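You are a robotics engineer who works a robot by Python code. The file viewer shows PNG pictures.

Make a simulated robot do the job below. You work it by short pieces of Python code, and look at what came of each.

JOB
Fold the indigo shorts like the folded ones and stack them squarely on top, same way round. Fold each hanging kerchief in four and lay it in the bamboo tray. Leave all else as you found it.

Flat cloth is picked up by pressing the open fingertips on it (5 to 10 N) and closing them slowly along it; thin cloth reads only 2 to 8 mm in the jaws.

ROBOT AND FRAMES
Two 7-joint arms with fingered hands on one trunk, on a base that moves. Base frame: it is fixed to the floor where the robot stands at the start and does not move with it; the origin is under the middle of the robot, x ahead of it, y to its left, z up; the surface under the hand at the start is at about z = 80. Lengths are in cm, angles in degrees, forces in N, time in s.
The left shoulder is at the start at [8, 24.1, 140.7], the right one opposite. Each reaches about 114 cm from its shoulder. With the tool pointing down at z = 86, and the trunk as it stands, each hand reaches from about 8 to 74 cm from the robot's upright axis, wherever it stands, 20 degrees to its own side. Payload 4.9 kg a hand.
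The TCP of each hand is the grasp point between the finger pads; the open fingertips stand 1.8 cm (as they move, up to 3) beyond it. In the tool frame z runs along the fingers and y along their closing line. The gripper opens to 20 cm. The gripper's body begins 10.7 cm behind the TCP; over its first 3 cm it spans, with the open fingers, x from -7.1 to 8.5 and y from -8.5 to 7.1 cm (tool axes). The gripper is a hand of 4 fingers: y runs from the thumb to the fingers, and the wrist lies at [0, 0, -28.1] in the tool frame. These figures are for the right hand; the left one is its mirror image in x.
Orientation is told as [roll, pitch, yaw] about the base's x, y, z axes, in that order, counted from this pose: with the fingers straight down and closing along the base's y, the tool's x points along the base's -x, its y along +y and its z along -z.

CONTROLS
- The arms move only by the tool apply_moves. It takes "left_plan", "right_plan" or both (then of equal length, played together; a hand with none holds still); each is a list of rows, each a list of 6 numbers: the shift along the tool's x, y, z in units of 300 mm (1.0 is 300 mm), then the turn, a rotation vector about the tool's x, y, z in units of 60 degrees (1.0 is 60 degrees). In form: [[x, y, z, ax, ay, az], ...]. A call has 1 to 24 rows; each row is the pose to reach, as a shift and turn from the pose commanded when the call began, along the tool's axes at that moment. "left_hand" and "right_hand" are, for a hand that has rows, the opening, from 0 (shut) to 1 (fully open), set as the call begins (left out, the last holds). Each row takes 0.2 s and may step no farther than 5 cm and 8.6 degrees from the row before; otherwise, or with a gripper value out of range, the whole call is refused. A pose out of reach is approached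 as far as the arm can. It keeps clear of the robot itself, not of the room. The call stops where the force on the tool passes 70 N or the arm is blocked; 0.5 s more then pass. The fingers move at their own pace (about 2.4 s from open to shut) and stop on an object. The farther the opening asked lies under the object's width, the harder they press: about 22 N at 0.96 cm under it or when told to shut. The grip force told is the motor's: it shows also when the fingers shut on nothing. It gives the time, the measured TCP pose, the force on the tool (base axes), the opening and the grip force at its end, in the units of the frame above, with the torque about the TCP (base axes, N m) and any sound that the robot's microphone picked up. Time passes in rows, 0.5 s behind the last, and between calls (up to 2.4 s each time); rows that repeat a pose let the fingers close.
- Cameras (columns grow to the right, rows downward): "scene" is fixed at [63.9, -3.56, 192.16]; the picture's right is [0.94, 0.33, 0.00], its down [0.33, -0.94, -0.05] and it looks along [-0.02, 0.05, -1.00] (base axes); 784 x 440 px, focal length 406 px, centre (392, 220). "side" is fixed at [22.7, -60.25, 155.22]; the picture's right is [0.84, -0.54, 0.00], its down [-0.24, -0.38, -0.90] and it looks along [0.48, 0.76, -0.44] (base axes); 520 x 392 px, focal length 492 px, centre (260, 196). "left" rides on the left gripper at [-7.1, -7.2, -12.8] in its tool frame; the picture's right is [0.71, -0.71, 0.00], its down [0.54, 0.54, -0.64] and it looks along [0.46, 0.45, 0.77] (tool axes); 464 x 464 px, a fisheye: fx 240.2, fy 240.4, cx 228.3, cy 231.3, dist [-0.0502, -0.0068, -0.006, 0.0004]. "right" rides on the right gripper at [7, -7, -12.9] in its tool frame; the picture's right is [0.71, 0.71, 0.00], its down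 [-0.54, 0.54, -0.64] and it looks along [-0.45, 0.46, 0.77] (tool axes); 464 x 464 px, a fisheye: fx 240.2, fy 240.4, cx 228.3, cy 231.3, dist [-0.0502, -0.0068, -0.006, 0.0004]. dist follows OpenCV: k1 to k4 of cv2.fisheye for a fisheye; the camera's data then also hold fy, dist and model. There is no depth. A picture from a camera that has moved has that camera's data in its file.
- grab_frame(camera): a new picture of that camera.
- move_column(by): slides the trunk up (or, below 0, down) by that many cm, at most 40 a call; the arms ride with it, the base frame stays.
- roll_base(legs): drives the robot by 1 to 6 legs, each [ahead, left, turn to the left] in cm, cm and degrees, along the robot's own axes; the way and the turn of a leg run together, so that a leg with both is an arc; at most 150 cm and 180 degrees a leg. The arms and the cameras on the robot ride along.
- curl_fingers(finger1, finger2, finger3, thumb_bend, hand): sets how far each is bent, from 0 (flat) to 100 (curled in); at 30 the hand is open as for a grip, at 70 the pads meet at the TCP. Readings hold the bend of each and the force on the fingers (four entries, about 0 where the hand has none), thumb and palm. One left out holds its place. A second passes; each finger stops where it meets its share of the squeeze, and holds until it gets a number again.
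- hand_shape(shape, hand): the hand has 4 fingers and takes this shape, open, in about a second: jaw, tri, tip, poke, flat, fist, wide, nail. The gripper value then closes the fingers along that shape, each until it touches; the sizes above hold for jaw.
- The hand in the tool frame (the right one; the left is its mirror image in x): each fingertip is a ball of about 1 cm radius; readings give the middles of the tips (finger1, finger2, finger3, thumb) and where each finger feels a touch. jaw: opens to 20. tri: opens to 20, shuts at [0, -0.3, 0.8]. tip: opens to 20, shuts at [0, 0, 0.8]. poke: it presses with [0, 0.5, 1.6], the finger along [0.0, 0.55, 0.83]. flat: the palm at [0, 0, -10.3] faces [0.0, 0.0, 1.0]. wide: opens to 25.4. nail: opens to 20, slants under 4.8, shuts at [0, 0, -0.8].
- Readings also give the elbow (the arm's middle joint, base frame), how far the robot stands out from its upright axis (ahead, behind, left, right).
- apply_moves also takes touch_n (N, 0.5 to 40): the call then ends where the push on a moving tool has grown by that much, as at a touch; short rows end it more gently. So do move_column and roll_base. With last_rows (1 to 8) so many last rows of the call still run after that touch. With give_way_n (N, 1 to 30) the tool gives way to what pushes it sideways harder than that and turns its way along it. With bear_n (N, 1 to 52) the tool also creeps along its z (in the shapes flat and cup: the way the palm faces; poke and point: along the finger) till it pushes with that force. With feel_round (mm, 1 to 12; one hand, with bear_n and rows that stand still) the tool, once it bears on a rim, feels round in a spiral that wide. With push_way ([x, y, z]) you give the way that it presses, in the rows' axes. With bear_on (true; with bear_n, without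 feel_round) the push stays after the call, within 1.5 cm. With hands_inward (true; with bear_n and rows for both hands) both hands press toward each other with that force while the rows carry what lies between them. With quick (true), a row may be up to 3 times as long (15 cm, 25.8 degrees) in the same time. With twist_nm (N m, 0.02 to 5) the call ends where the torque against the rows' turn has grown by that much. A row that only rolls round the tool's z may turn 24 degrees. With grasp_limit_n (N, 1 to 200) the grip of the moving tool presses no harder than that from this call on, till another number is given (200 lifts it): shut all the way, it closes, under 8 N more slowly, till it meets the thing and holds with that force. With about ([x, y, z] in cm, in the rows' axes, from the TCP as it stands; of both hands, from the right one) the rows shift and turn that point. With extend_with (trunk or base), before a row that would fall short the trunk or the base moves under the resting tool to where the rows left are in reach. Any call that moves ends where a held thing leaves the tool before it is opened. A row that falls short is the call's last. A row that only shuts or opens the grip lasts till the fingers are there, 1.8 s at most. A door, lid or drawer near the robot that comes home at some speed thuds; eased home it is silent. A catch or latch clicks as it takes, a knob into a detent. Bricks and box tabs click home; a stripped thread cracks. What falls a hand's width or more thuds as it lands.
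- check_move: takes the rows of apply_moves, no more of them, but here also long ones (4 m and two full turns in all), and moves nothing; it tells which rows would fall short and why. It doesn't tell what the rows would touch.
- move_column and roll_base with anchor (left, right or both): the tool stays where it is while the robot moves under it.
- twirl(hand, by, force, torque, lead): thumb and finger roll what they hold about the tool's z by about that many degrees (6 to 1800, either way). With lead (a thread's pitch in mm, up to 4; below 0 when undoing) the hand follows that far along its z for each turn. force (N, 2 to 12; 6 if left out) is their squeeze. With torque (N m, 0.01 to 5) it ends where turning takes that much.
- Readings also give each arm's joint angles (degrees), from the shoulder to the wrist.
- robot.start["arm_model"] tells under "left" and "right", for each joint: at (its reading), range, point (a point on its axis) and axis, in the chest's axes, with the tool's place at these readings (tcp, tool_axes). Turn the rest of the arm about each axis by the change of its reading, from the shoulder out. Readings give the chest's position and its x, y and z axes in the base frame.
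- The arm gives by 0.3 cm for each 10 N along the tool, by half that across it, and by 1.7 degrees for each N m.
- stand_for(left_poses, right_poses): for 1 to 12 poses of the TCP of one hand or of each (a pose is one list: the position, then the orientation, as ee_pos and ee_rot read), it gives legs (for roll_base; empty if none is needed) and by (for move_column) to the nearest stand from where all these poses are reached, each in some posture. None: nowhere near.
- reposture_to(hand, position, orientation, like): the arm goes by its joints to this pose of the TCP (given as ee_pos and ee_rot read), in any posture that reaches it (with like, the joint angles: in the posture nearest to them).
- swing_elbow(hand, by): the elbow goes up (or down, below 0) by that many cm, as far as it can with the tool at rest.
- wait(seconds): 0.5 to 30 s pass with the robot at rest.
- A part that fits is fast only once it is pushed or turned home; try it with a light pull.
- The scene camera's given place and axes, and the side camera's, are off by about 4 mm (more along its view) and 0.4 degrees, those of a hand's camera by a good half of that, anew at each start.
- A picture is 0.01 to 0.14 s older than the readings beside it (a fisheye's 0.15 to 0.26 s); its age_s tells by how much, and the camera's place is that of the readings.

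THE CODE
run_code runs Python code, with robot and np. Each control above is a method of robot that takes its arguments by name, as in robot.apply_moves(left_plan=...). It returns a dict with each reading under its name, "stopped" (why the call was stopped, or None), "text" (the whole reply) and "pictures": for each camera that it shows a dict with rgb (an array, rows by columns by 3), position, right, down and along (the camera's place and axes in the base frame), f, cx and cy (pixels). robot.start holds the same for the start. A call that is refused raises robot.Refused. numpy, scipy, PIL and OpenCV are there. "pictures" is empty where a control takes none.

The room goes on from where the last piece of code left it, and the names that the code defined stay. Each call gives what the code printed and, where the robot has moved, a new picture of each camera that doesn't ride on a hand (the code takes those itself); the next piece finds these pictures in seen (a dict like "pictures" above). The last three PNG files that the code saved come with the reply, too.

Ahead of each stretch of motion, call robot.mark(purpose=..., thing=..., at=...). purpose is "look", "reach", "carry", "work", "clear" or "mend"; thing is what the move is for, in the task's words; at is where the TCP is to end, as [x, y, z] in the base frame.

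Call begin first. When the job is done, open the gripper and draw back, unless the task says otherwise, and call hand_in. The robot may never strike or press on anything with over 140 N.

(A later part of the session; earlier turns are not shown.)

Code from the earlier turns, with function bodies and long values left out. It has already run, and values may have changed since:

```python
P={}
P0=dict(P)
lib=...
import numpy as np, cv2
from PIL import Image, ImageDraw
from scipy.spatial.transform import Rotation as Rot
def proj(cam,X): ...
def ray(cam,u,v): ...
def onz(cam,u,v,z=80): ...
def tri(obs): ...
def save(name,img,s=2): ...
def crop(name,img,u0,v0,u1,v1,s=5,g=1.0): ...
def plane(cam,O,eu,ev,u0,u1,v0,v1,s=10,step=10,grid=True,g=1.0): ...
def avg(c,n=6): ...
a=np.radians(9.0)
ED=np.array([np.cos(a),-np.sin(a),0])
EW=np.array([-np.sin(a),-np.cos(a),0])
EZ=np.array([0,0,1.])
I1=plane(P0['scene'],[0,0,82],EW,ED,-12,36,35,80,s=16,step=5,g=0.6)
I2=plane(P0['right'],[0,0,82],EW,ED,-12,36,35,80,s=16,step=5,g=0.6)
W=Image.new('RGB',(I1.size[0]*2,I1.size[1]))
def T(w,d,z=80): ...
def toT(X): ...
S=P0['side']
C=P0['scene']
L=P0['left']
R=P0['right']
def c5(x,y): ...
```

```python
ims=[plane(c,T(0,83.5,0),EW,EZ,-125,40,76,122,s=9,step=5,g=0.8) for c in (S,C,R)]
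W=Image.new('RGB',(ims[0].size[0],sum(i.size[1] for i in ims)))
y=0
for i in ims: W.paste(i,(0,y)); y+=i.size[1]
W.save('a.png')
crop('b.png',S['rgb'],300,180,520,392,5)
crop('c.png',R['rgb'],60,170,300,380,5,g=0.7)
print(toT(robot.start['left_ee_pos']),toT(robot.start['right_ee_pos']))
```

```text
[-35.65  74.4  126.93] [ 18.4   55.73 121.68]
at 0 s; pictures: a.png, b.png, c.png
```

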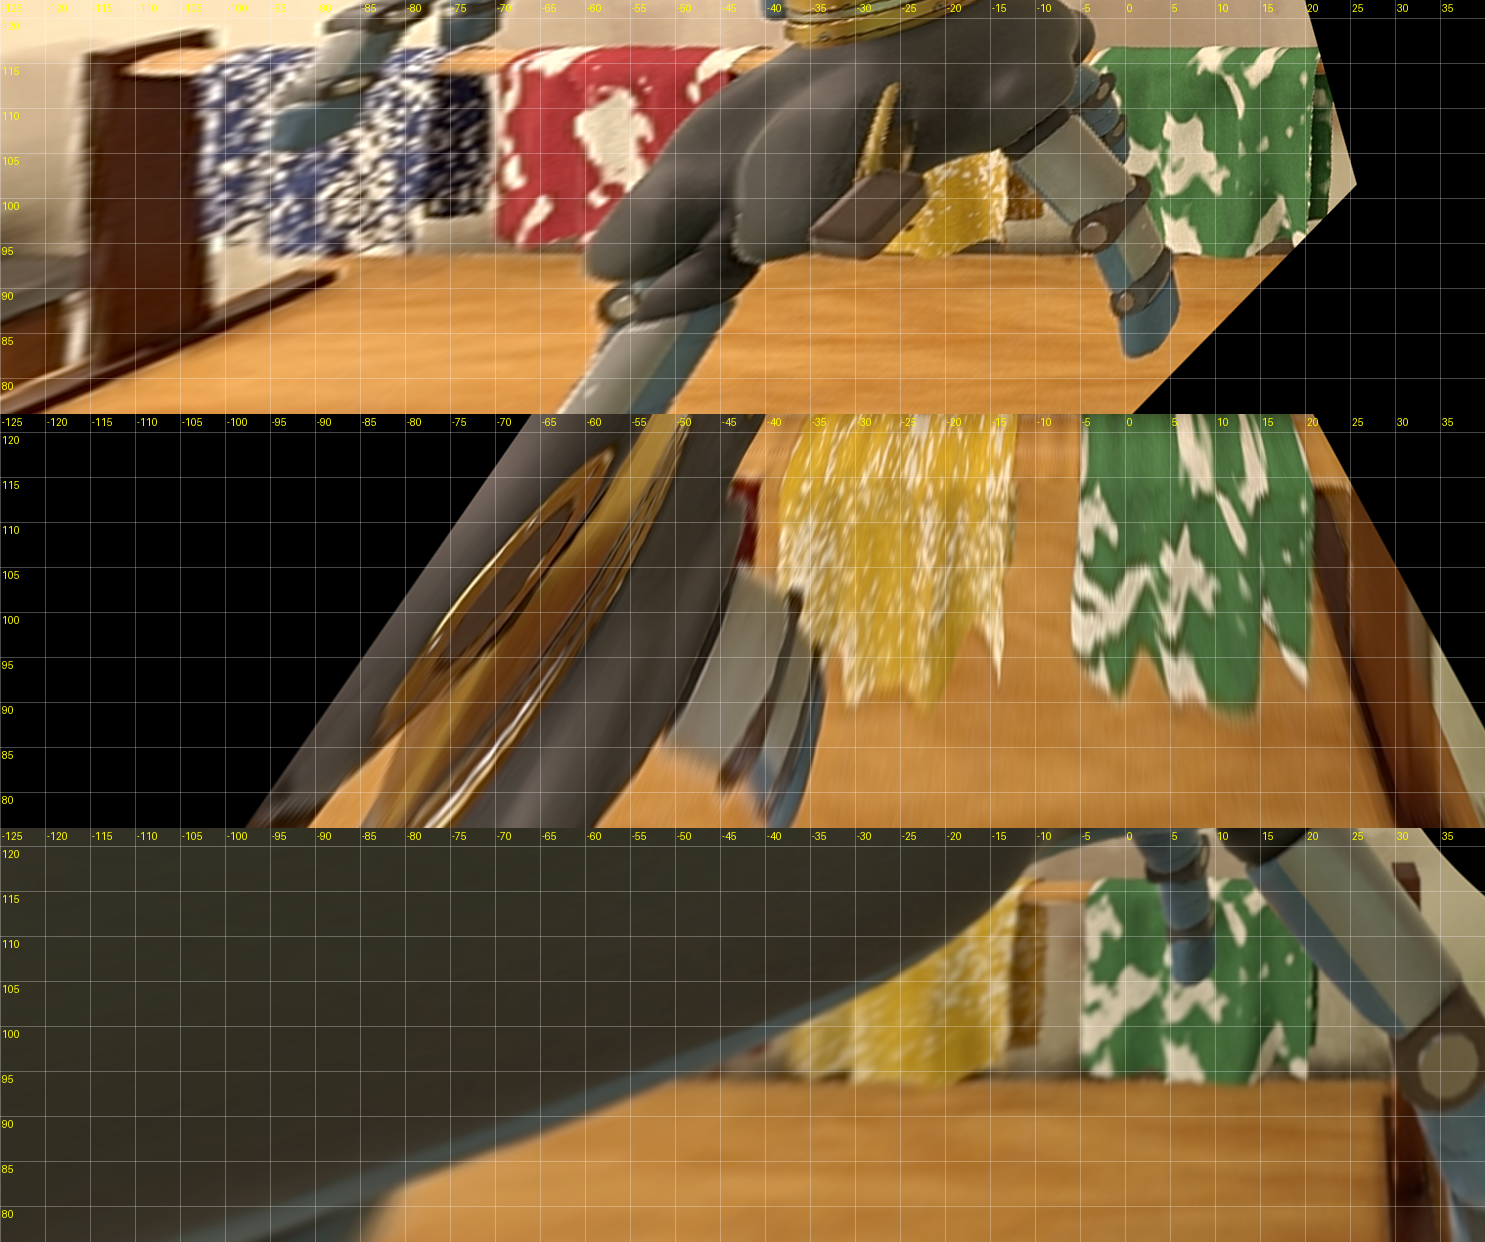

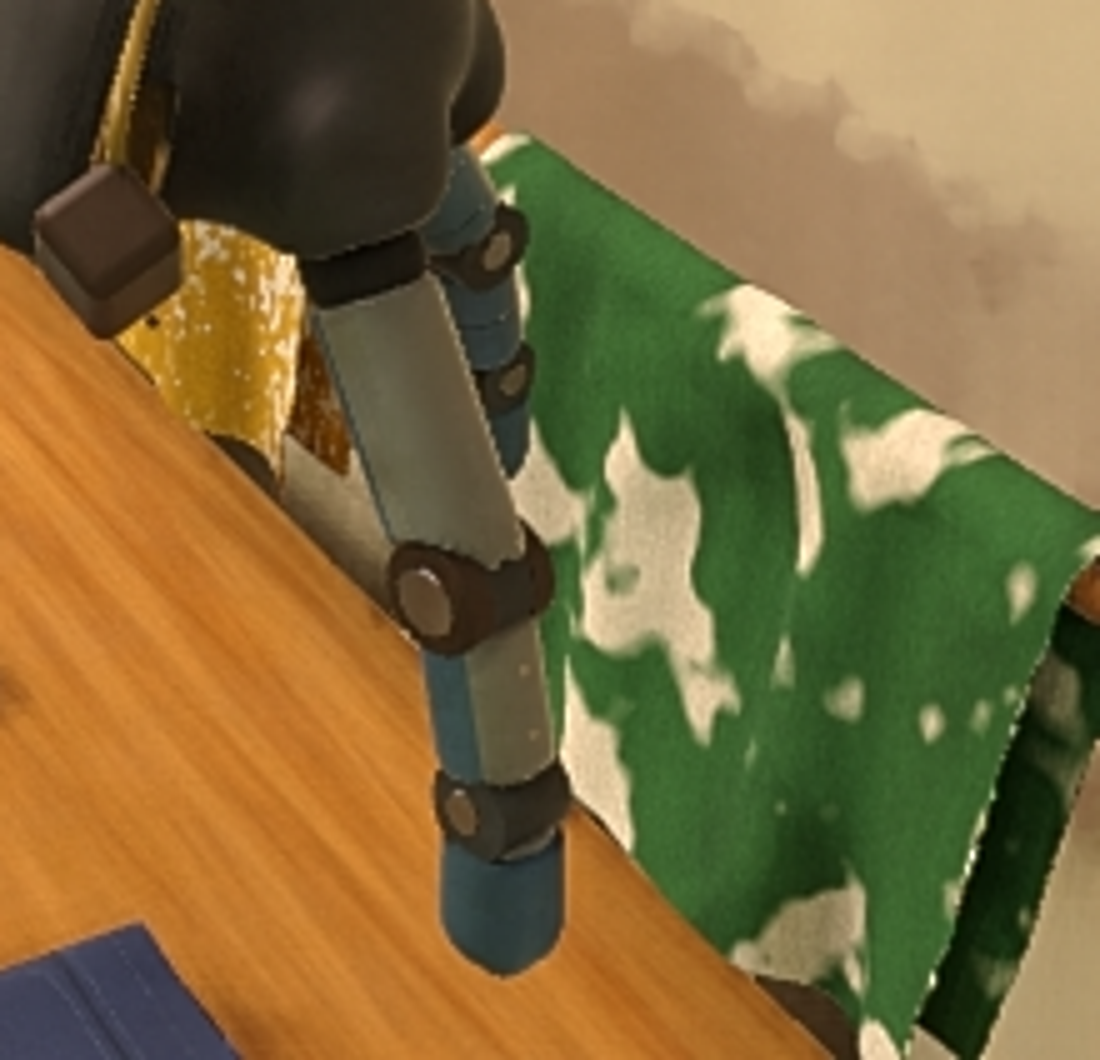

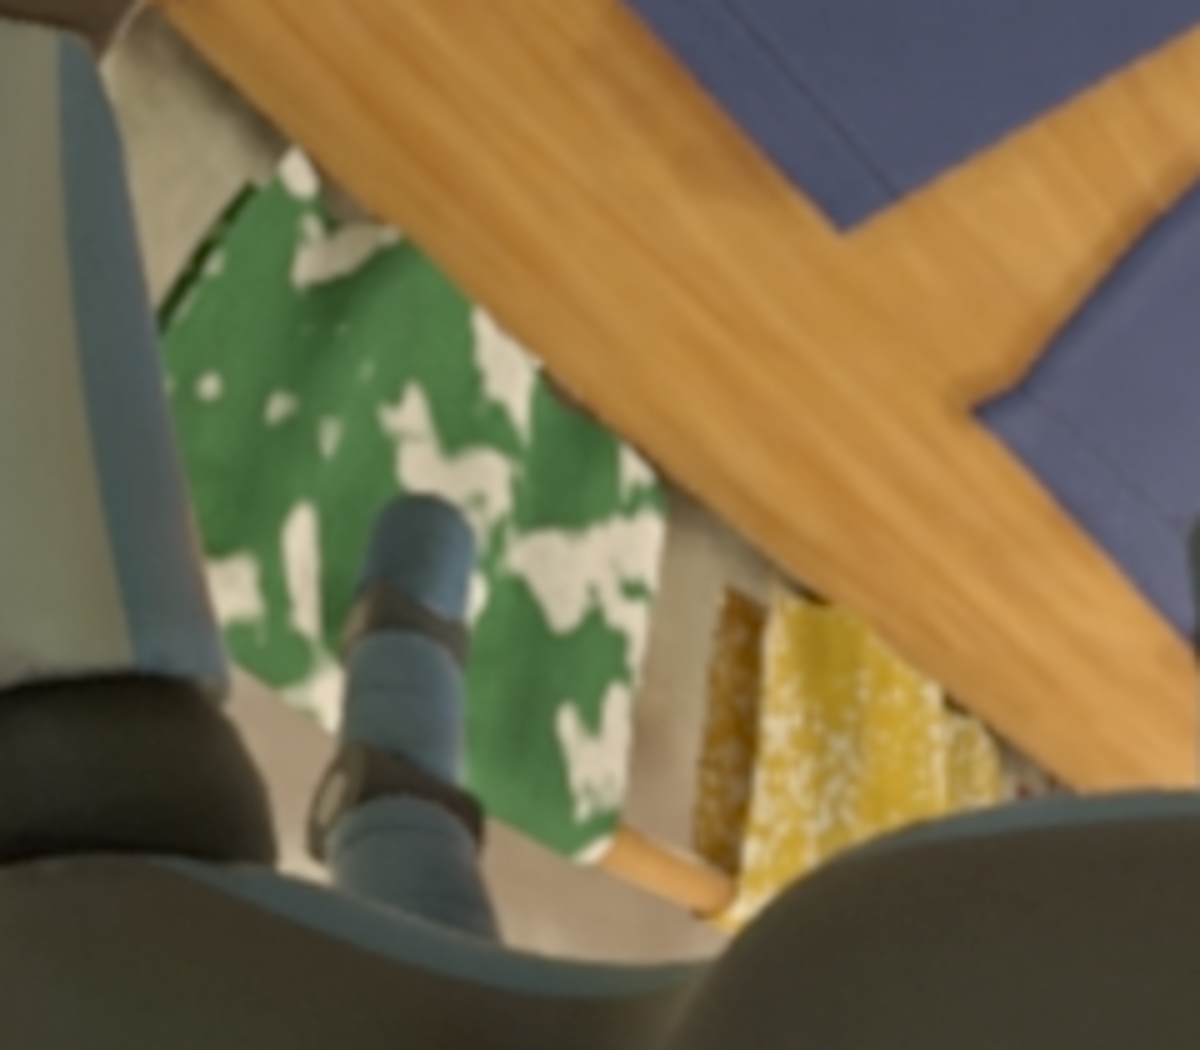

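```python
lib2 = r'''
R0=np.diag([-1.,1,-1])
A9=np.radians(9.0)
ED=np.array([np.cos(A9),-np.sin(A9),0]); EW=np.array([-np.sin(A9),-np.cos(A9),0]); EZ=np.array([0,0,1.])
def T(w,d,z=80): return w*EW+d*ED+z*EZ
def toT(X): X=np.asarray(X,float); return np.round([X@EW,X@ED,X[2]],2)
def rpy2R(r): return Rot.from_euler('xyz',r,degrees=True).as_matrix()@R0
def R2rpy(M): return Rot.from_matrix(M@R0).as_euler('xyz',degrees=True)
def rotax(ax,deg): ax=np.asarray(ax,float); return Rot.from_rotvec(ax/np.linalg.norm(ax)*np.radians(deg)).as_matrix()
def ori(yaw=0,tw=0,td=0):
    """yaw: counted in the table frame (0: closing along w, finger2 on the left).
    tw: wrist leans to +w by so many degrees; td: wrist leans to +d."""
    M=rpy2R([0,0,yaw-9.0])
    v=np.cross(EZ,EW)*tw+np.cross(EZ,ED)*td
    return Rot.from_rotvec(np.radians(v)).as_matrix()@M
def meas(r,h): return (np.array(r[h+'_ee_pos'],float),rpy2R(r[h+'_ee_rot']))
def rows_from(p0,poses):
    out=[]
    for p,M in poses:
        out.append([float(x) for x in np.r_[p0[1].T@(p-p0[0])/30,Rot.from_matrix(p0[1].T@M).as_rotvec()/np.radians(60)]])
    return out
AM=robot.start['arm_model']
def fk(h,q):
    m=AM[h]; Rm=np.eye(3); t=np.zeros(3); pts=[]; axs=[]
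    for i in range(7):
        a=np.array(m['axis'][i]); p=np.array(m['point'][i])
        pts.append(Rm@p+t); axs.append(Rm@a)
        Q=rotax(a,q[i]-m['at'][i]); t=t+Rm@(p-Q@p); Rm=Rm@Q
    return Rm@np.array(m['tcp'])+t, Rm@np.array(m['tool_axes']).T, np.array(pts), np.array(axs)
def ik(h,p,M,q0,it=60,qp=None):
    q=np.array(q0,float); rg=np.array(AM[h]['range'])
    for k in range(it):
        x,Rm,pts,axs=fk(h,q)
        e=np.r_[(p-x)/30,Rot.from_matrix(M@Rm.T).as_rotvec()]
        J=np.vstack([np.cross(axs,x-pts).T/30,axs.T])
        Ji=J.T@np.linalg.inv(J@J.T+1e-3*np.eye(6))
        dq=Ji@e
        if qp is not None and k<it-10: dq+=(np.eye(7)-Ji@J)@np.radians(np.array(qp)-q)*0.2
        n=np.abs(dq).max()
        if n>0.3: dq*=0.3/n
        q=np.clip(q+np.degrees(dq),rg[:,0]+2,rg[:,1]-2)
        if np.linalg.norm(e)<1e-4 and (qp is None): break
    x,Rm,pts,axs=fk(h,q)
    return q,np.linalg.norm(p-x)+np.degrees(np.linalg.norm(Rot.from_matrix(M@Rm.T).as_rotvec()))*0.3,pts
'''
open('lib2.py','w').write(lib2); exec(lib2)
st=robot.start
for h in ['left','right']:
    x,Rm,pts,axs=fk(h,st[h+'_joint angles']); print(h,x,np.round(Rm,2))
x,Rm,pts,axs=fk('right',st['left_joint angles']); print('mirror',x,np.round(Rm,2),np.round(pts,1))
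x,Rm,pts,axs=fk('left',[0]*7); print('zero',x,np.round(Rm,2),np.round(pts,1),np.round(axs,2))
x,Rm,pts,axs=fk('right',[0]*7); print('zero',x,np.round(Rm,2),np.round(pts,1),np.round(axs,2))
r=robot.check_move(left_plan=rows_from(meas(st,'left'),[(T(-61,73,100),ori(0)),(T(-61,73,82),ori(0))]))
print(r)
r=robot.stand_for(left_poses=[list(T(-61,73,82))+[0,0,-9],list(T(-23,73,82))+[0,0,-9]],right_poses=[list(T(-72,29,82))+[0,0,-9],list(T(-12,29,82))+[0,0,-9]])
print(r)
r=robot.stand_for(right_poses=[list(T(-61,73,82))+[0,0,-9],list(T(-23,73,82))+[0,0,-9]],left_poses=[list(T(-72,29,82))+[0,0,-9],list(T(-12,29,82))+[0,0,-9]])
print(r)
```

```text
left [ 77.79734811  23.13886189 -12.91556749] [[-1.    0.    0.01]
 [ 0.    1.    0.  ]
 [-0.01  0.   -1.  ]]
right [ 50.98384023 -27.2710264  -18.56935214] [[-1.   -0.    0.01]
 [-0.    1.    0.  ]
 [-0.01  0.   -1.  ]]
mirror [ 77.79604109 -23.5627065  -13.01252079] [[ 1.    0.    0.01]
 [ 0.   -1.    0.  ]
 [ 0.01 -0.   -1.  ]] [[  7.2 -24.3  11. ]
 [  7.3 -24.3   0. ]
 [ 18.  -32.3   1.4]
 [ 45.2 -47.8   5.4]
 [ 57.4 -42.1   8.7]
 [ 77.5 -23.6  15.1]
 [ 77.6 -23.6   8.1]]
zero [   7.90102361   24.05300661 -113.98584339] [[ 0.    1.    0.01]
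 [ 1.   -0.    0.  ]
 [ 0.    0.01 -1.  ]] [[  7.2  23.8  11.1]
 [  7.3  23.9   0.1]
 [  7.4  23.9 -13.3]
 [ 11.7  23.9 -44.6]
 [  7.6  24.  -57.8]
 [  7.8  24.  -85.9]
 [  7.8  24.  -92.9]] [[-0.   -0.    1.  ]
 [-0.   -1.   -0.  ]
 [-0.   -0.    1.  ]
 [-0.   -1.   -0.  ]
 [-0.01 -0.    1.  ]
 [-0.   -1.   -0.  ]
 [-0.01 -0.    1.  ]]
zero [   7.86534831  -24.13624953 -114.04969127] [[ 0.  1.  0.]
 [ 1.  0.  0.]
 [ 0.  0. -1.]] [[  7.2 -24.3  11. ]
 [  7.3 -24.3   0. ]
 [  7.4 -24.3 -13.4]
 [ 11.7 -24.2 -44.7]
 [  7.6 -24.2 -57.9]
 [  7.7 -24.2 -86. ]
 [  7.8 -24.2 -93. ]] [[ 0.  0. -1.]
 [-0. -1. -0.]
 [ 0.  0. -1.]
 [-0. -1. -0.]
 [ 0.  0. -1.]
 [-0. -1. -0.]
 [ 0.  0. -1.]]
{'stopped': None, 'text': 'every row is in reach\nleft fingertips at the last pose, as now bent (base frame): [[92.3, 47.0, 81.3], [83.2, 59.6, 81.3], [70.6, 50.4, 81.3], [79.8, 37.9, 81.3]]', 'every row is in reach': '', 'left fingertips at the last pose, as now bent (base frame)': [[92.3, 47.0, 81.3], [83.2, 59.6, 81.3], [70.6, 50.4, 81.3], [79.8, 37.9, 81.3]], 'pictures': {}}
{'stopped': None, 'text': 'legs: [[15.0, 30.0, 0.0], [0.0, 0.0, -15.0]]\nby: 0.0', 'legs': [[15.0, 30.0, 0.0], [0.0, 0.0, -15.0]], 'by': 0.0, 'pictures': {}}
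{'stopped': None, 'text': 'legs: [[22.5, 30.0, 0.0], [0.0, 0.0, 15.0]]\nby: 0.0', 'legs': [[22.5, 30.0, 0.0], [0.0, 0.0, 15.0]], 'by': 0.0, 'pictures': {}}
at 0 s; pictures: scene, side
```

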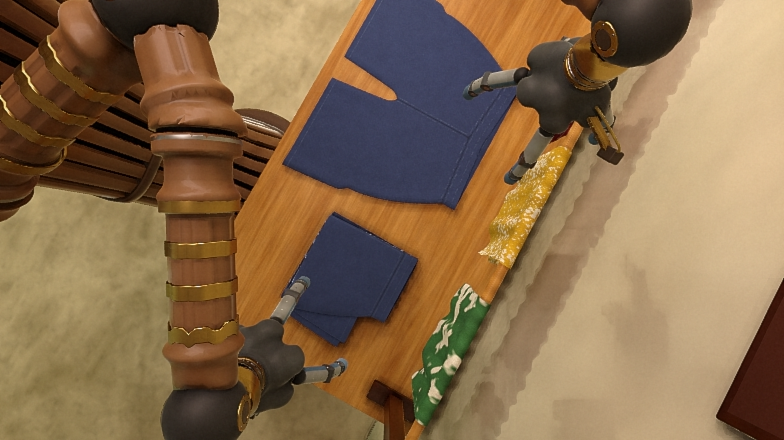

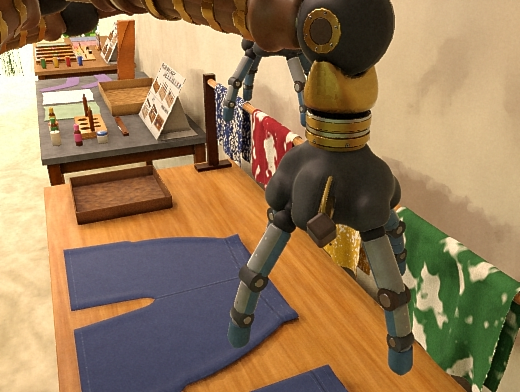

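```python
print('post',toT(onz(L,261,310,0)))
CH=np.array([0.69,0.23,140.7])
def rel(p,M,stand,dz=0):
    """pose in chest frame for a stand (w,d,heading in base frame)"""
    c=T(stand[0],stand[1],0); Q=rotax([0,0,1],stand[2])
    return Q.T@(p-c)-CH-[0,0,dz], Q.T@M
stand=(-42,-2,0)
q0=np.array(st['right_joint angles'])
for tgt in [(-45,58,112),(-50,60,108),(-55,62,104)]:
  for like in ([10,95,-75,80,-85,85,140],[10,95,-75,80,95,-85,-40]):
    p,M=rel(T(*tgt),ori(0),stand)
    q,e,pts=ik('right',p,M,like,qp=like)
    print(tgt,np.round(q),round(e,2),'elbow',np.round(pts[3]+CH))
    for s in np.linspace(0,1,6)[1:-1]:
        x,Rm,pp,_=fk('right',q0+(q-q0)*s); print('    ',np.round(x+CH),np.round(Rm[:,2],2),np.round(pp[3]+CH))
```

```text
post [-136.62 -127.75    0.  ]
(-45, 58, 112) [ 34.  90. -92. 113. -90.  89. 170.] 2.15 elbow [ 47. -46. 141.]
     [ 33. -48. 147.] [-0.26 -0.42 -0.87] [ 43.   1. 154.]
     [  9. -36. 167.] [-0.71 -0.31 -0.63] [ 49.  -9. 153.]
     [  9.  -2. 166.] [-0.77  0.21 -0.61] [ 52. -21. 150.]
     [ 35.  14. 143.] [-0.35  0.42 -0.84] [ 52. -33. 146.]
(-45, 58, 112) [ 34.  90. -91. 113.  90. -89.  -3.] 0.0 elbow [ 47. -46. 141.]
     [ 46. -62. 160.] [ 0.18 -0.9  -0.39] [ 43.   1. 154.]
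     [ 16. -45. 201.] [-0.47 -0.65  0.59] [ 49.  -9. 153.]
     [ 15.   8. 200.] [-0.54  0.59  0.61] [ 52. -21. 150.]
     [ 47.  28. 156.] [ 0.06  0.92 -0.38] [ 52. -33. 146.]
(-50, 60, 108) [ 28.  85. -92. 105. -95.  90. 170.] 1.86 elbow [ 49. -41. 137.]
     [ 35. -48. 148.] [-0.28 -0.45 -0.85] [ 42.   2. 153.]
     [ 11. -34. 169.] [-0.76 -0.34 -0.56] [ 48.  -7. 151.]
     [ 11.   1. 169.] [-0.83  0.22 -0.52] [ 52. -17. 148.]
     [ 38.  19. 143.] [-0.39  0.46 -0.8 ] [ 53. -29. 142.]
(-50, 60, 108) [ 28.  87. -94. 105.  86. -87.  -4.] 0.0 elbow [ 49. -41. 138.]
     [ 48. -61. 161.] [ 0.21 -0.9  -0.38] [ 42.   2. 154.]
     [ 20. -43. 204.] [-0.39 -0.66  0.64] [ 48.  -7. 152.]
     [ 20.  12. 202.] [-0.48  0.58  0.66] [ 52. -17. 149.]
     [ 50.  33. 155.] [ 0.05  0.93 -0.36] [ 53. -29. 144.]
(-55, 62, 104) [ 21.  81. -93.  96. -99.  88. 170.] 1.25 elbow [ 51. -36. 134.]
     [ 36. -47. 149.] [-0.29 -0.49 -0.82] [ 42.   3. 153.]
     [ 13. -33. 173.] [-0.79 -0.4  -0.47] [ 48.  -5. 150.]
     [ 13.   4. 172.] [-0.89  0.22 -0.41] [ 51. -14. 146.]
     [ 40.  24. 142.] [-0.44  0.49 -0.75] [ 53. -25. 140.]
(-55, 62, 104) [ 21.  84. -95.  96.  83. -86.  -5.] 0.0 elbow [ 51. -36. 135.]
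     [ 50. -59. 162.] [ 0.24 -0.9  -0.36] [ 42.   3. 153.]
     [ 26. -40. 206.] [-0.31 -0.65  0.69] [ 47.  -5. 151.]
     [ 25.  15. 204.] [-0.41  0.57  0.71] [ 51. -14. 147.]
     [ 53.  37. 154.] [ 0.05  0.94 -0.34] [ 53. -24. 142.]
at 0 s; pictures: none, as the robot has not moved
```

```python
def show(r,extra=()):
    print('t',r.get('time'),'stopped',r.get('stopped'))
    for h in ['left','right']:
        if h+'_ee_pos' in r:
            print(' ',h,toT(r[h+'_ee_pos']),'rot',r[h+'_ee_rot'],'F',r[h+'_ft_force'],'gap',r[h+'_finger_gap'],'grip',r[h+'_gripper_force'])
            for k in extra: print('      ',k,r.get(h+'_'+k))
robot.mark(purpose='reach',thing='indigo shorts',at=[float(x) for x in T(-58,70,82)])
c=T(-42,-2,0); print(c)
r=robot.roll_base(legs=[[float(c[0]+0.13),float(c[1]-0.08),0.0]])
print(r['text']); last=r
```

```text
[ 4.59487085 41.79577924  0.        ]
time: 3.5
left_ee_pos: [83.87, 65.69, 126.89]
left_ee_rot: [-0.1, 0.1, -0.1]
left_ft_force: [-0.3, 0.2, -1.2]
left_ft_torque: [-0.09, -0.19, 0.0]
left_finger_gap: 19.99
left_gripper_force: 0.2
left_shape: jaw
left_bend: [30.0, 30.0, 30.0, 30.0]
left_finger forces: [0.1, 0.1, 0.1, 0.1, 0.1, 0.0]
left_fingertips: [[-11.0, 0.02, 0.84], [-0.04, 11.0, 0.75], [11.0, 0.01, 0.73], [-0.01, -10.93, 0.8]]
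left_joint angles: [36.9, 95.7, -78.0, 78.5, -86.8, 102.7, -47.4]
left_elbow: [50.8, 89.6, 146.0]
right_ee_pos: [56.85, 15.27, 121.7]
right_ee_rot: [-0.2, 0.1, -0.1]
right_ft_force: [-0.3, 0.8, 0.0]
right_ft_torque: [-0.05, -0.03, -0.02]
right_finger_gap: 19.99
right_gripper_force: 0.0
right_shape: jaw
right_bend: [30.0, 30.0, 30.0, 30.0]
right_finger forces: [0.1, 0.0, 0.1, 0.1, 0.0, 0.0]
right_fingertips: [[10.84, -0.05, 0.72], [-0.01, 10.96, 0.84], [-10.99, 0.02, 0.82], [0.05, -10.98, 0.86]]
right_joint angles: [-58.6, 106.8, 85.5, 129.0, 74.2, 82.8, 19.9]
right_elbow: [38.6, 52.4, 154.0]
trunk travel left (down, up): [-42.5, 41.5]
robot x, y, heading: [4.87, 41.77, -0.3]
stands out: [91.0, 30.0, 56.0, 39.0]
chest position: [5.44, 42.56, 140.7]
chest axes: [[1.0, -0.0031, -0.0049], [0.0031, 1.0, -0.0023], [0.0049, 0.0023, 1.0]]
at 3 s; pictures: scene, side
```

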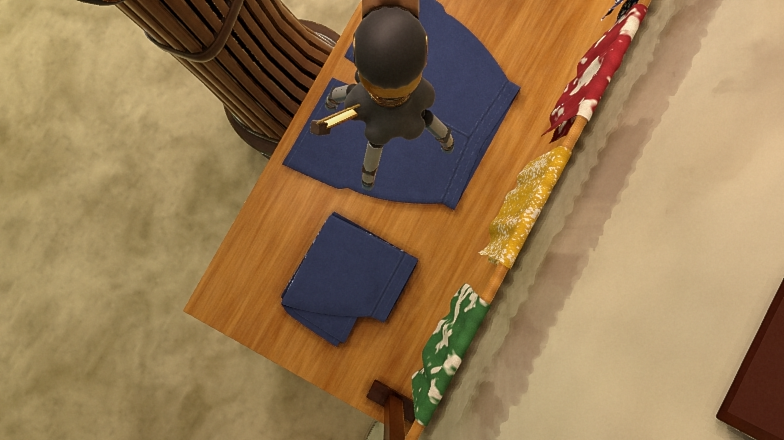

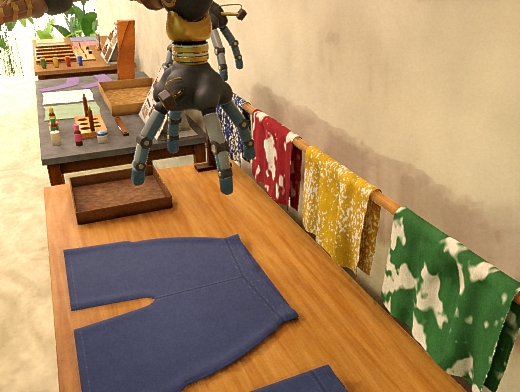

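```python
P1={c:avg(c) for c in ['scene','side','left','right']}
crop('a.png',P1['side']['rgb'],190,60,520,392,4)
def hcat(ims,name=None):
    ims=[Image.fromarray(i) if isinstance(i,np.ndarray) else i for i in ims]
    W=Image.new('RGB',(sum(i.size[0] for i in ims),max(i.size[1] for i in ims))); x=0
    for i in ims: W.paste(i,(x,0)); x+=i.size[0]
    if name: W.save(name)
    return W
def vcat(ims,name=None):
    ims=[Image.fromarray(i) if isinstance(i,np.ndarray) else i for i in ims]
    W=Image.new('RGB',(max(i.size[0] for i in ims),sum(i.size[1] for i in ims))); y=0
    for i in ims: W.paste(i,(0,y)); y+=i.size[1]
    if name: W.save(name)
    return W
def up(img,s=2,g=1): return Image.fromarray(((img/255.)**g*255).astype(np.uint8)).resize((int(img.shape[1]*s),int(img.shape[0]*s)),Image.BICUBIC)
hcat([up(P1['left']['rgb'],1.8),up(P1['right']['rgb'],1.8)],'b.png')
crop('c.png',P1['scene']['rgb'],440,0,680,280,4)
```

```text
at 3 s; pictures: a.png, b.png, c.png
```

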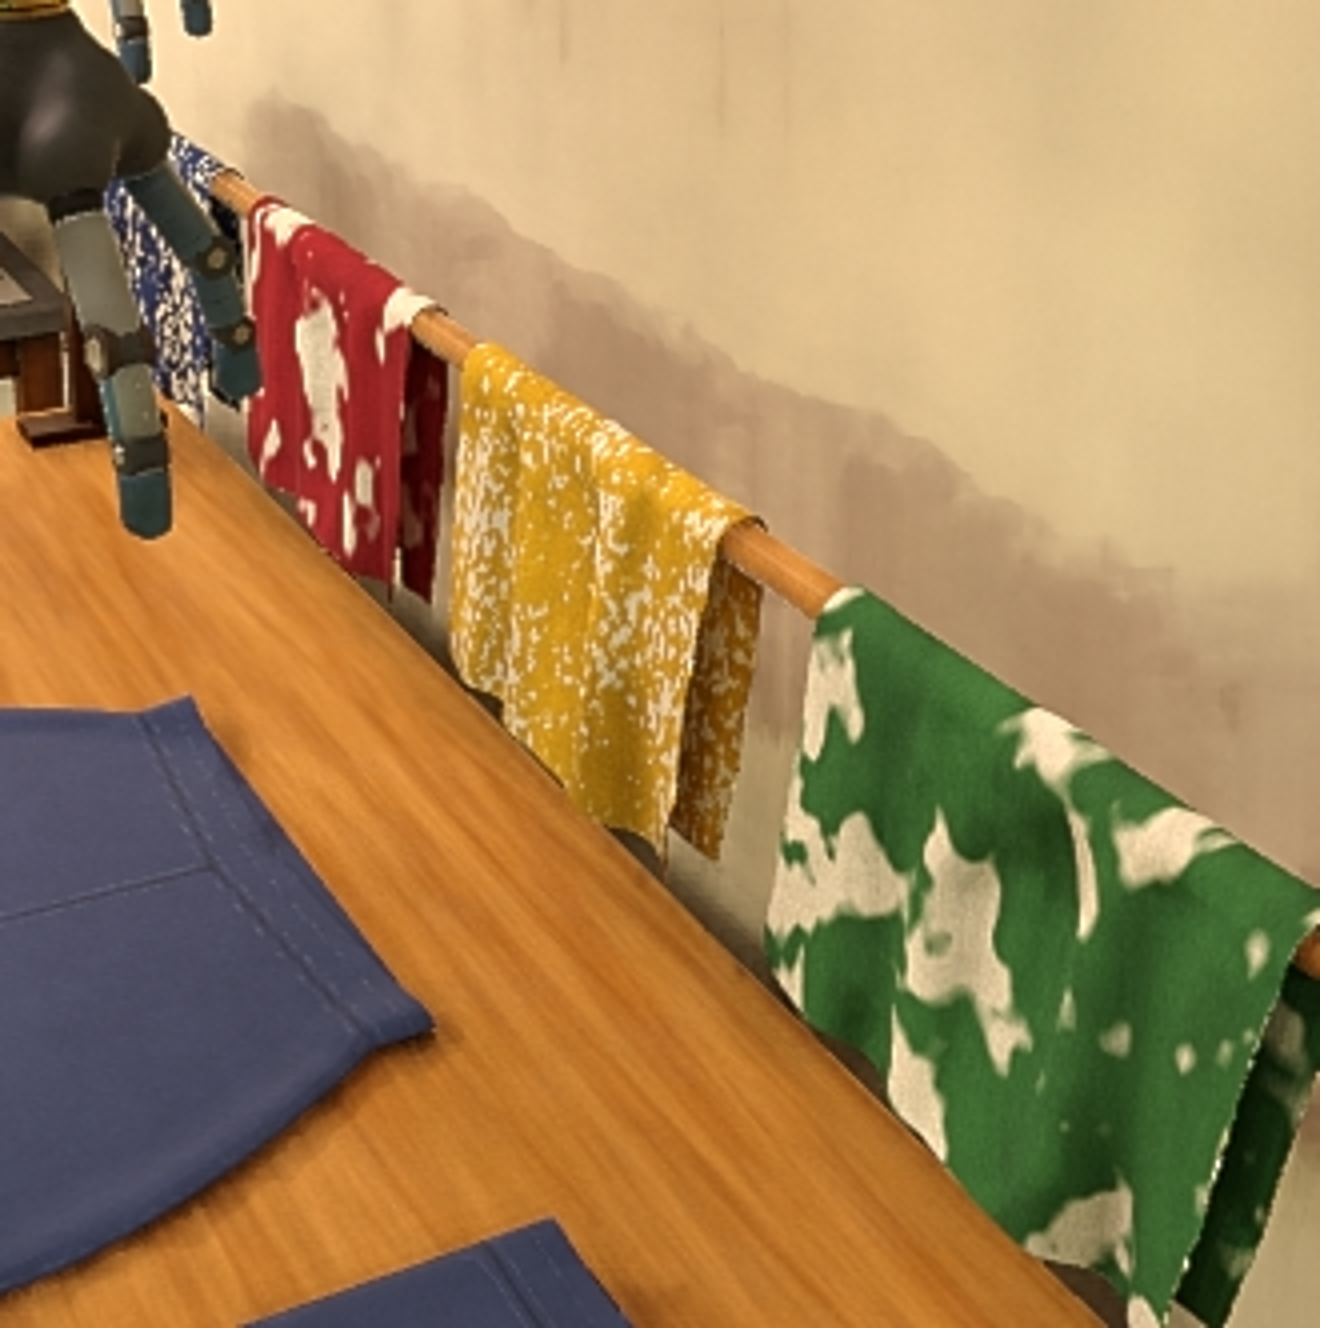

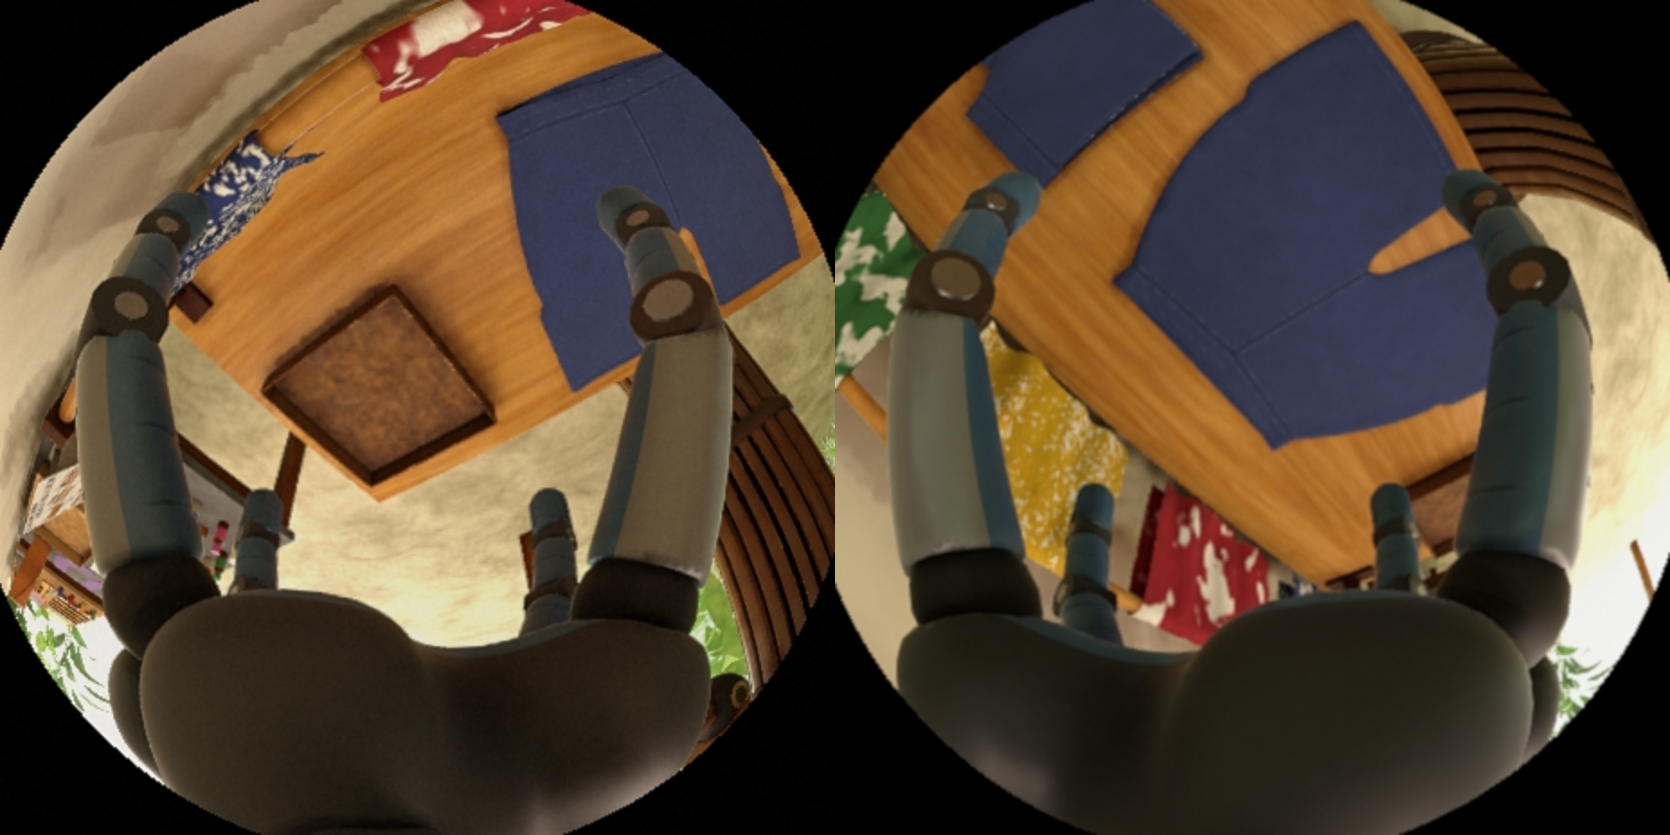

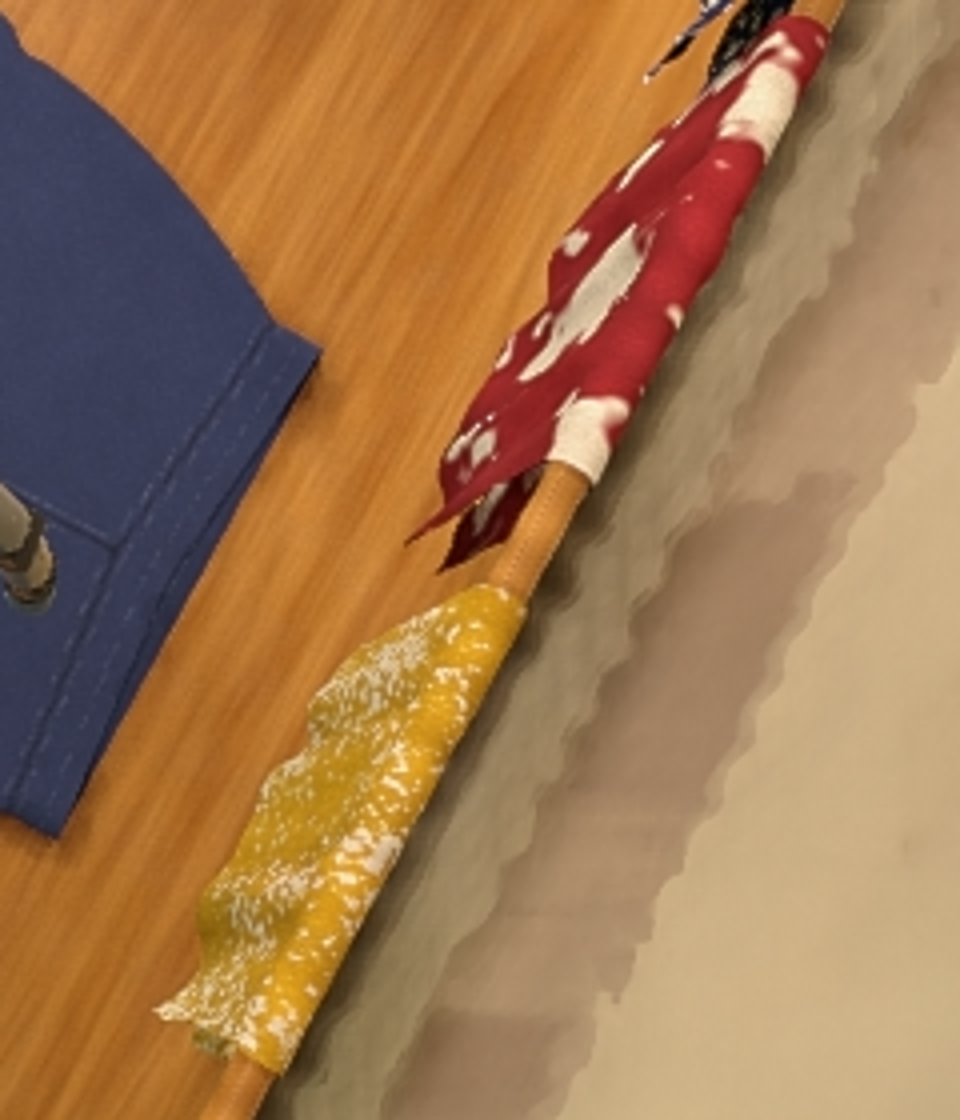

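```python
def chest(r):
    return np.array(r['chest position']), np.array(r['chest axes']).T
def ikb(h,p,M,like,r=None,keep=True):
    c,Q=chest(r or last)
    q,e,pts=ik(h,Q.T@(p-c),Q.T@M,like,qp=like if keep else None)
    return q,e,pts@Q.T+c
p,M=T(-53,63,101),ori(180)
q,e,pts=ikb('right',p,M,[21,90,-93,80,-90,88,-10]); print(np.round(q),e,toT(pts[3]))
robot.mark(purpose='reach',thing='indigo shorts',at=[float(x) for x in T(-60,70.5,82)])
try:
    r=robot.reposture_to(hand='right',position=[float(x) for x in p],orientation=[float(x) for x in R2rpy(M)],like=[float(x) for x in q])
    print(r['text']); last=r
except robot.Refused as ex: print('REFUSED',ex)
```

```text
[ 23.  84. -99.  96. -97.  82.  -7.] 4.1798669962106475e-14 [-13.07  53.71 135.38]
time: 20.3
left_ee_pos: [83.84, 65.55, 126.91]
left_ee_rot: [-0.1, 0.1, -0.2]
left_ft_force: [1.5, -0.6, -1.6]
left_ft_torque: [0.15, 0.33, -0.14]
left_finger_gap: 19.99
left_gripper_force: 0.0
left_shape: jaw
left_bend: [30.0, 30.0, 30.0, 30.0]
left_finger forces: [0.0, 0.0, 0.0, 0.1, 0.0, 0.0]
left_fingertips: [[-11.0, 0.02, 0.84], [-0.04, 11.0, 0.75], [11.0, 0.01, 0.73], [-0.01, -10.93, 0.8]]
left_joint angles: [37.2, 95.7, -78.0, 78.9, -86.8, 102.7, -47.3]
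left_elbow: [50.7, 89.8, 146.0]
right_ee_pos: [70.49, 42.46, 100.94]
right_ee_rot: [-0.3, -0.1, 171.1]
right_ft_force: [3.3, 5.2, -0.4]
right_ft_torque: [-0.47, 0.6, -0.34]
right_finger_gap: 19.99
right_gripper_force: 0.1
right_shape: jaw
right_bend: [30.0, 30.0, 30.0, 30.0]
right_finger forces: [0.1, 0.0, 0.0, 0.0, 0.1, 0.0]
right_fingertips: [[10.84, -0.05, 0.72], [0.04, 10.86, 0.75], [-10.99, 0.02, 0.82], [0.05, -10.98, 0.86]]
right_joint angles: [23.5, 84.5, -99.1, 97.4, -96.9, 81.4, -6.4]
right_elbow: [55.0, 4.0, 135.8]
trunk travel left (down, up): [-42.5, 41.5]
robot x, y, heading: [4.87, 41.77, -0.3]
stands out: [91.0, 30.0, 56.0, 45.0]
chest position: [5.55, 42.35, 140.74]
chest axes: [[1.0, -0.0035, -0.0057], [0.0035, 1.0, -0.0008], [0.0057, 0.0008, 1.0]]
at 20 s; pictures: scene, side
```

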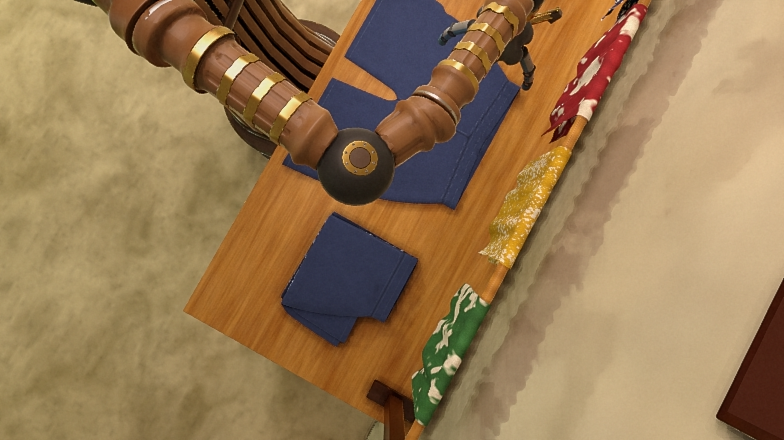

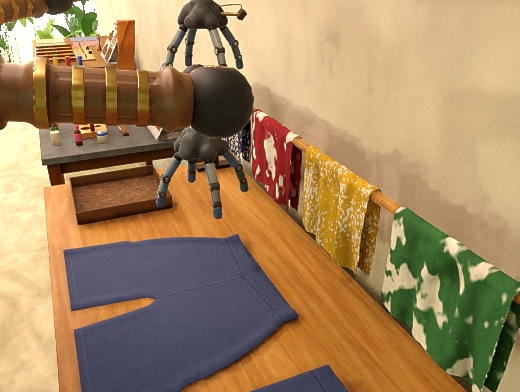

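```python
r=robot.hand_shape(shape='tip',hand='right'); r=robot.hand_shape(shape='tip',hand='left'); last=r
show(r,['bend','fingertips','shape'])
P={c:avg(c,2) for c in ['left','right']}
hcat([up(P['left']['rgb'],1.8),up(P['right']['rgb'],1.8)],'b.png')
```

```text
t 22.1 stopped None
  left [-77.86  72.55 126.91] rot [-0.1, 0.1, -0.2] F [2.1, -0.5, -1.6] gap 19.99 grip 0.0
       bend [0.0, 30.0, 0.0, 30.0]
       fingertips [[-14.17, -0.05, -0.96], [-0.04, 11.0, 0.75], [14.22, 0.01, -1.02], [-0.01, -10.93, 0.8]]
       shape tip
  right [-52.98  62.98 100.94] rot [-0.2, -0.2, 171.1] F [3.2, 5.5, -0.3] gap 19.97 grip 0.0
       bend [0.0, 30.0, 0.0, 30.0]
       fingertips [[14.62, 0.0, -1.29], [0.04, 10.86, 0.75], [-14.62, -0.02, -1.27], [0.05, -10.98, 0.86]]
       shape tip
at 22 s; pictures: scene, side, b.png
```

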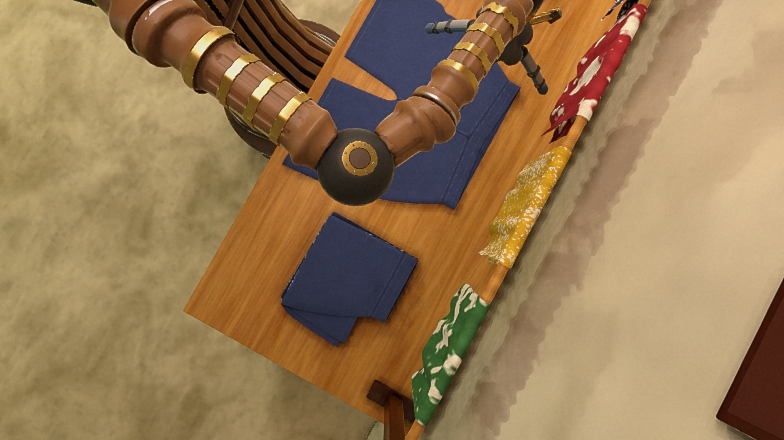

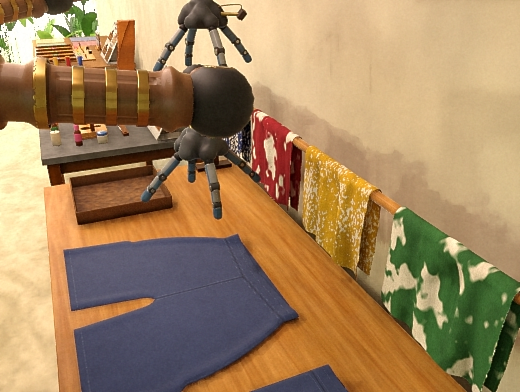

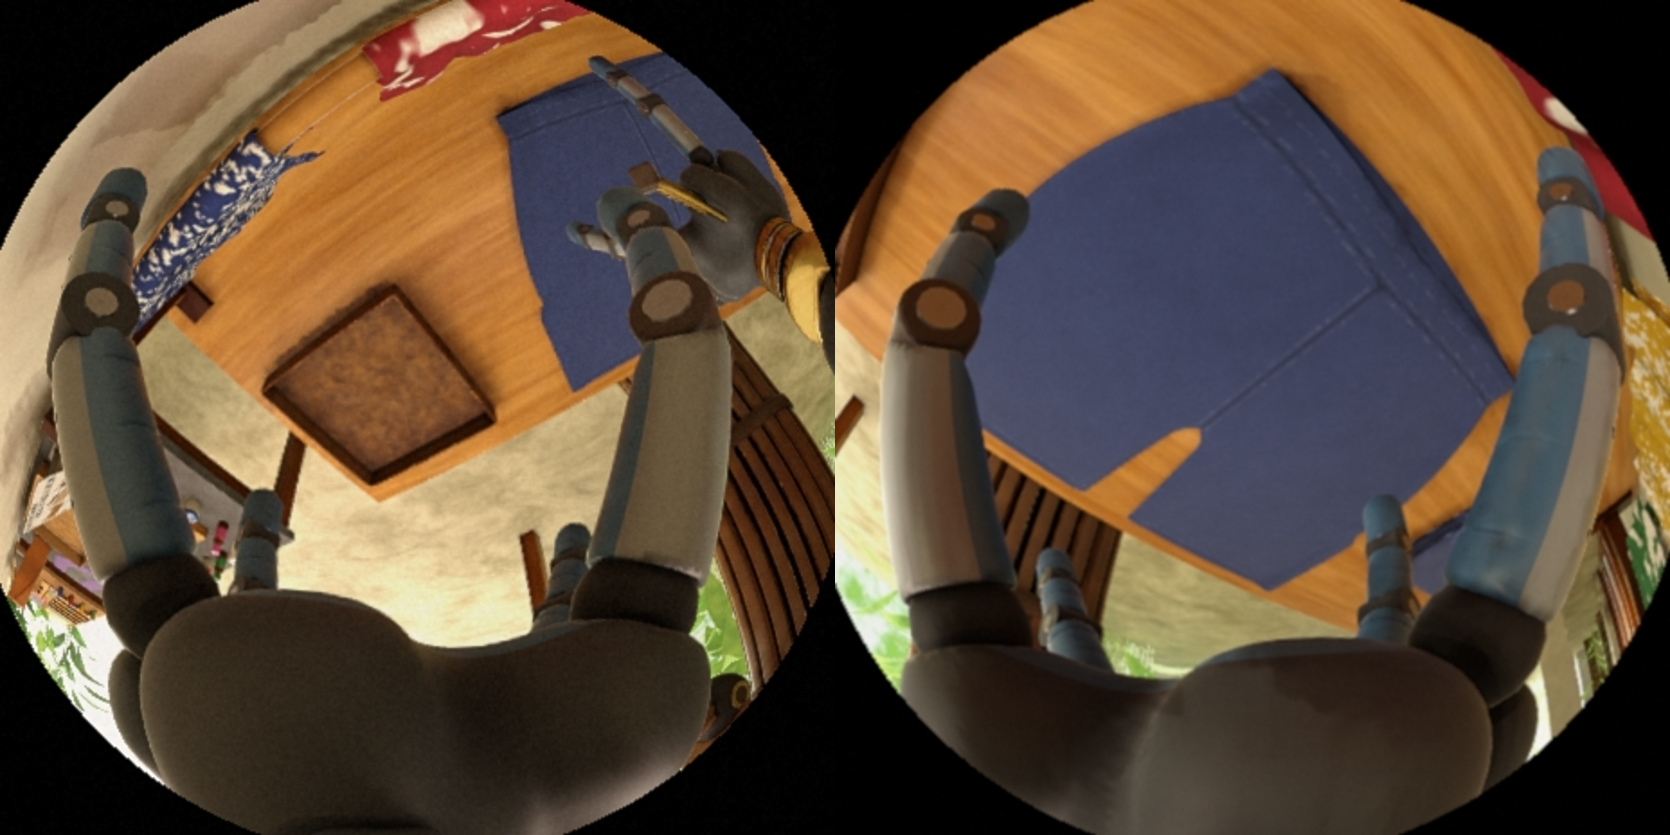

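```python
lib3 = r'''
from scipy.spatial.transform import Slerp
from scipy.interpolate import PchipInterpolator, CubicSpline
def curve(way,smooth=True):
    """way: list of (p,M) -> function of s in [0,len-1]"""
    n=len(way); ps=np.array([w[0] for w in way]); s=np.arange(n)
    f=PchipInterpolator(s,ps) if (smooth and n>2) else (lambda t: np.array([np.interp(t,s,ps[:,k]) for k in range(3)]).T)
    sl=Slerp(s,Rot.from_matrix([w[1] for w in way]))
    return lambda t:(np.array(f(t)),sl(np.clip(t,0,n-1)).as_matrix())
def plan(ways,step=4.0,ang=7.5,ease=True,smooth=True,r=None):
    r=r or last
    n=max(len(w) for w in ways.values())
    cs={h:curve([meas(r,h)]+list(w),smooth) for h,w in ways.items()}
    ts=np.linspace(0,n,60*n+1); cost=np.zeros(len(ts)-1); smp={}
    for h,c in cs.items():
        p,M=c(ts*len(ways[h])/n)
        dp=np.linalg.norm(np.diff(p,axis=0),axis=1)/step
        R_=Rot.from_matrix(M); da=np.degrees((R_[1:]*R_[:-1].inv()).magnitude())/ang
        cost=np.maximum(cost,np.maximum(dp,da))
    cum=np.r_[0,np.cumsum(cost+1e-9)]; tot=cum[-1]
    k=max(1,int(np.ceil(tot)))
    if ease and tot>1.0:
        k=max(3,int(np.ceil(tot+1.0-1e-6))); w=np.ones(k); w[0]=w[-1]=0.5
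    else: w=np.ones(k)
    u=np.cumsum(w)/w.sum()*tot; tt=np.interp(u,cum,ts)
    return {h:[c(t*len(ways[h])/n) for t in tt] for h,c in cs.items()}
def check(ways,r=None):
    r=r or last
    res=robot.check_move(**{h+'_plan':rows_from(meas(r,h),w) for h,w in ways.items()})
    print(res['text']); return res
def run(pl,hands=None,hold=0,**kw):
    global last
    pl={h:list(v)+[v[-1]]*hold for h,v in pl.items()}
    n=len(next(iter(pl.values()))); nc=int(np.ceil(n/24)); b=np.linspace(0,n,nc+1).round().astype(int)
    for i in range(nc):
        a={h+'_plan':rows_from(meas(last,h),v[b[i]:b[i+1]]) for h,v in pl.items()}
        if i==0 and hands:
            for h,g in hands.items(): a[h+'_hand']=float(g)
        last=robot.apply_moves(**a,**kw)
        LOG.append(last['text'])
        if last['stopped']: print('STOPPED:',last['stopped']); break
    return last
def go(left=None,right=None,hands=None,step=4.0,ang=7.5,ease=True,smooth=True,hold=0,**kw):
    ways={h:w for h,w in (('left',left),('right',right)) if w is not None}
    return run(plan(ways,step,ang,ease,smooth),hands,hold,**kw)
def mark(purpose,thing,at): robot.mark(purpose=purpose,thing=thing,at=[float(x) for x in at])
def tips(h,r=None):
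    r=r or last; p,M=meas(r,h); return np.array([toT(p+M@np.array(t)) for t in r[h+'_fingertips']])
def extra(r=None):
    r=r or last
    return [l for l in r['text'].split('\n') if not (l.startswith(('left_','right_','time','trunk travel','robot x','stands out','chest ')))]
def handpics(name='h.png',s=1.8,g=0.8,n=2):
    global P
    P={c:avg(c,n) for c in ['left','right']}
    hcat([up(P['left']['rgb'],s,g),up(P['right']['rgb'],s,g)],name)
'''
open('lib3.py','w').write(lib3); exec(lib3); LOG=[]
hcat([plane(P['right'],[0,0,80.5],EW,ED,-80,-35,22,80,s=16,step=5,g=0.8),plane(P['left'],[0,0,80.5],EW,ED,-80,-35,22,80,s=16,step=5,g=0.8)],'a.png')
check(dict(left=[(T(-80,50,110),ori(0)),(T(-71,32,88),ori(0)),(T(-71,32,82),ori(0)),(T(-60,32,96),ori(0)),(T(-42,32,101),ori(0,10)),(T(-25,32,95),ori(0,25)),(T(-13,32,83),ori(0,35))],
 right=[(T(-56,66,94),ori(180)),(T(-60,70.5,86),ori(180)),(T(-60,70.5,82),ori(180)),(T(-54,67,91),ori(180)),(T(-42,66.5,94),ori(180,10)),(T(-31,67,91),ori(180,25)),(T(-24,70.5,83),ori(180,35))]));
```

```text
every row is in reach
left fingertips at the last pose, as now bent (base frame): [[47.6, 5.0, 83.8], [35.1, 17.1, 88.7], [19.5, 9.4, 83.8], [32.3, -0.7, 76.0]]
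right fingertips at the last pose, as now bent (base frame): [[87.7, 9.6, 84.3], [72.1, 4.1, 76.3], [58.9, 14.2, 84.2], [74.9, 22.0, 88.8]]
at 22 s; pictures: scene, side, a.png
```

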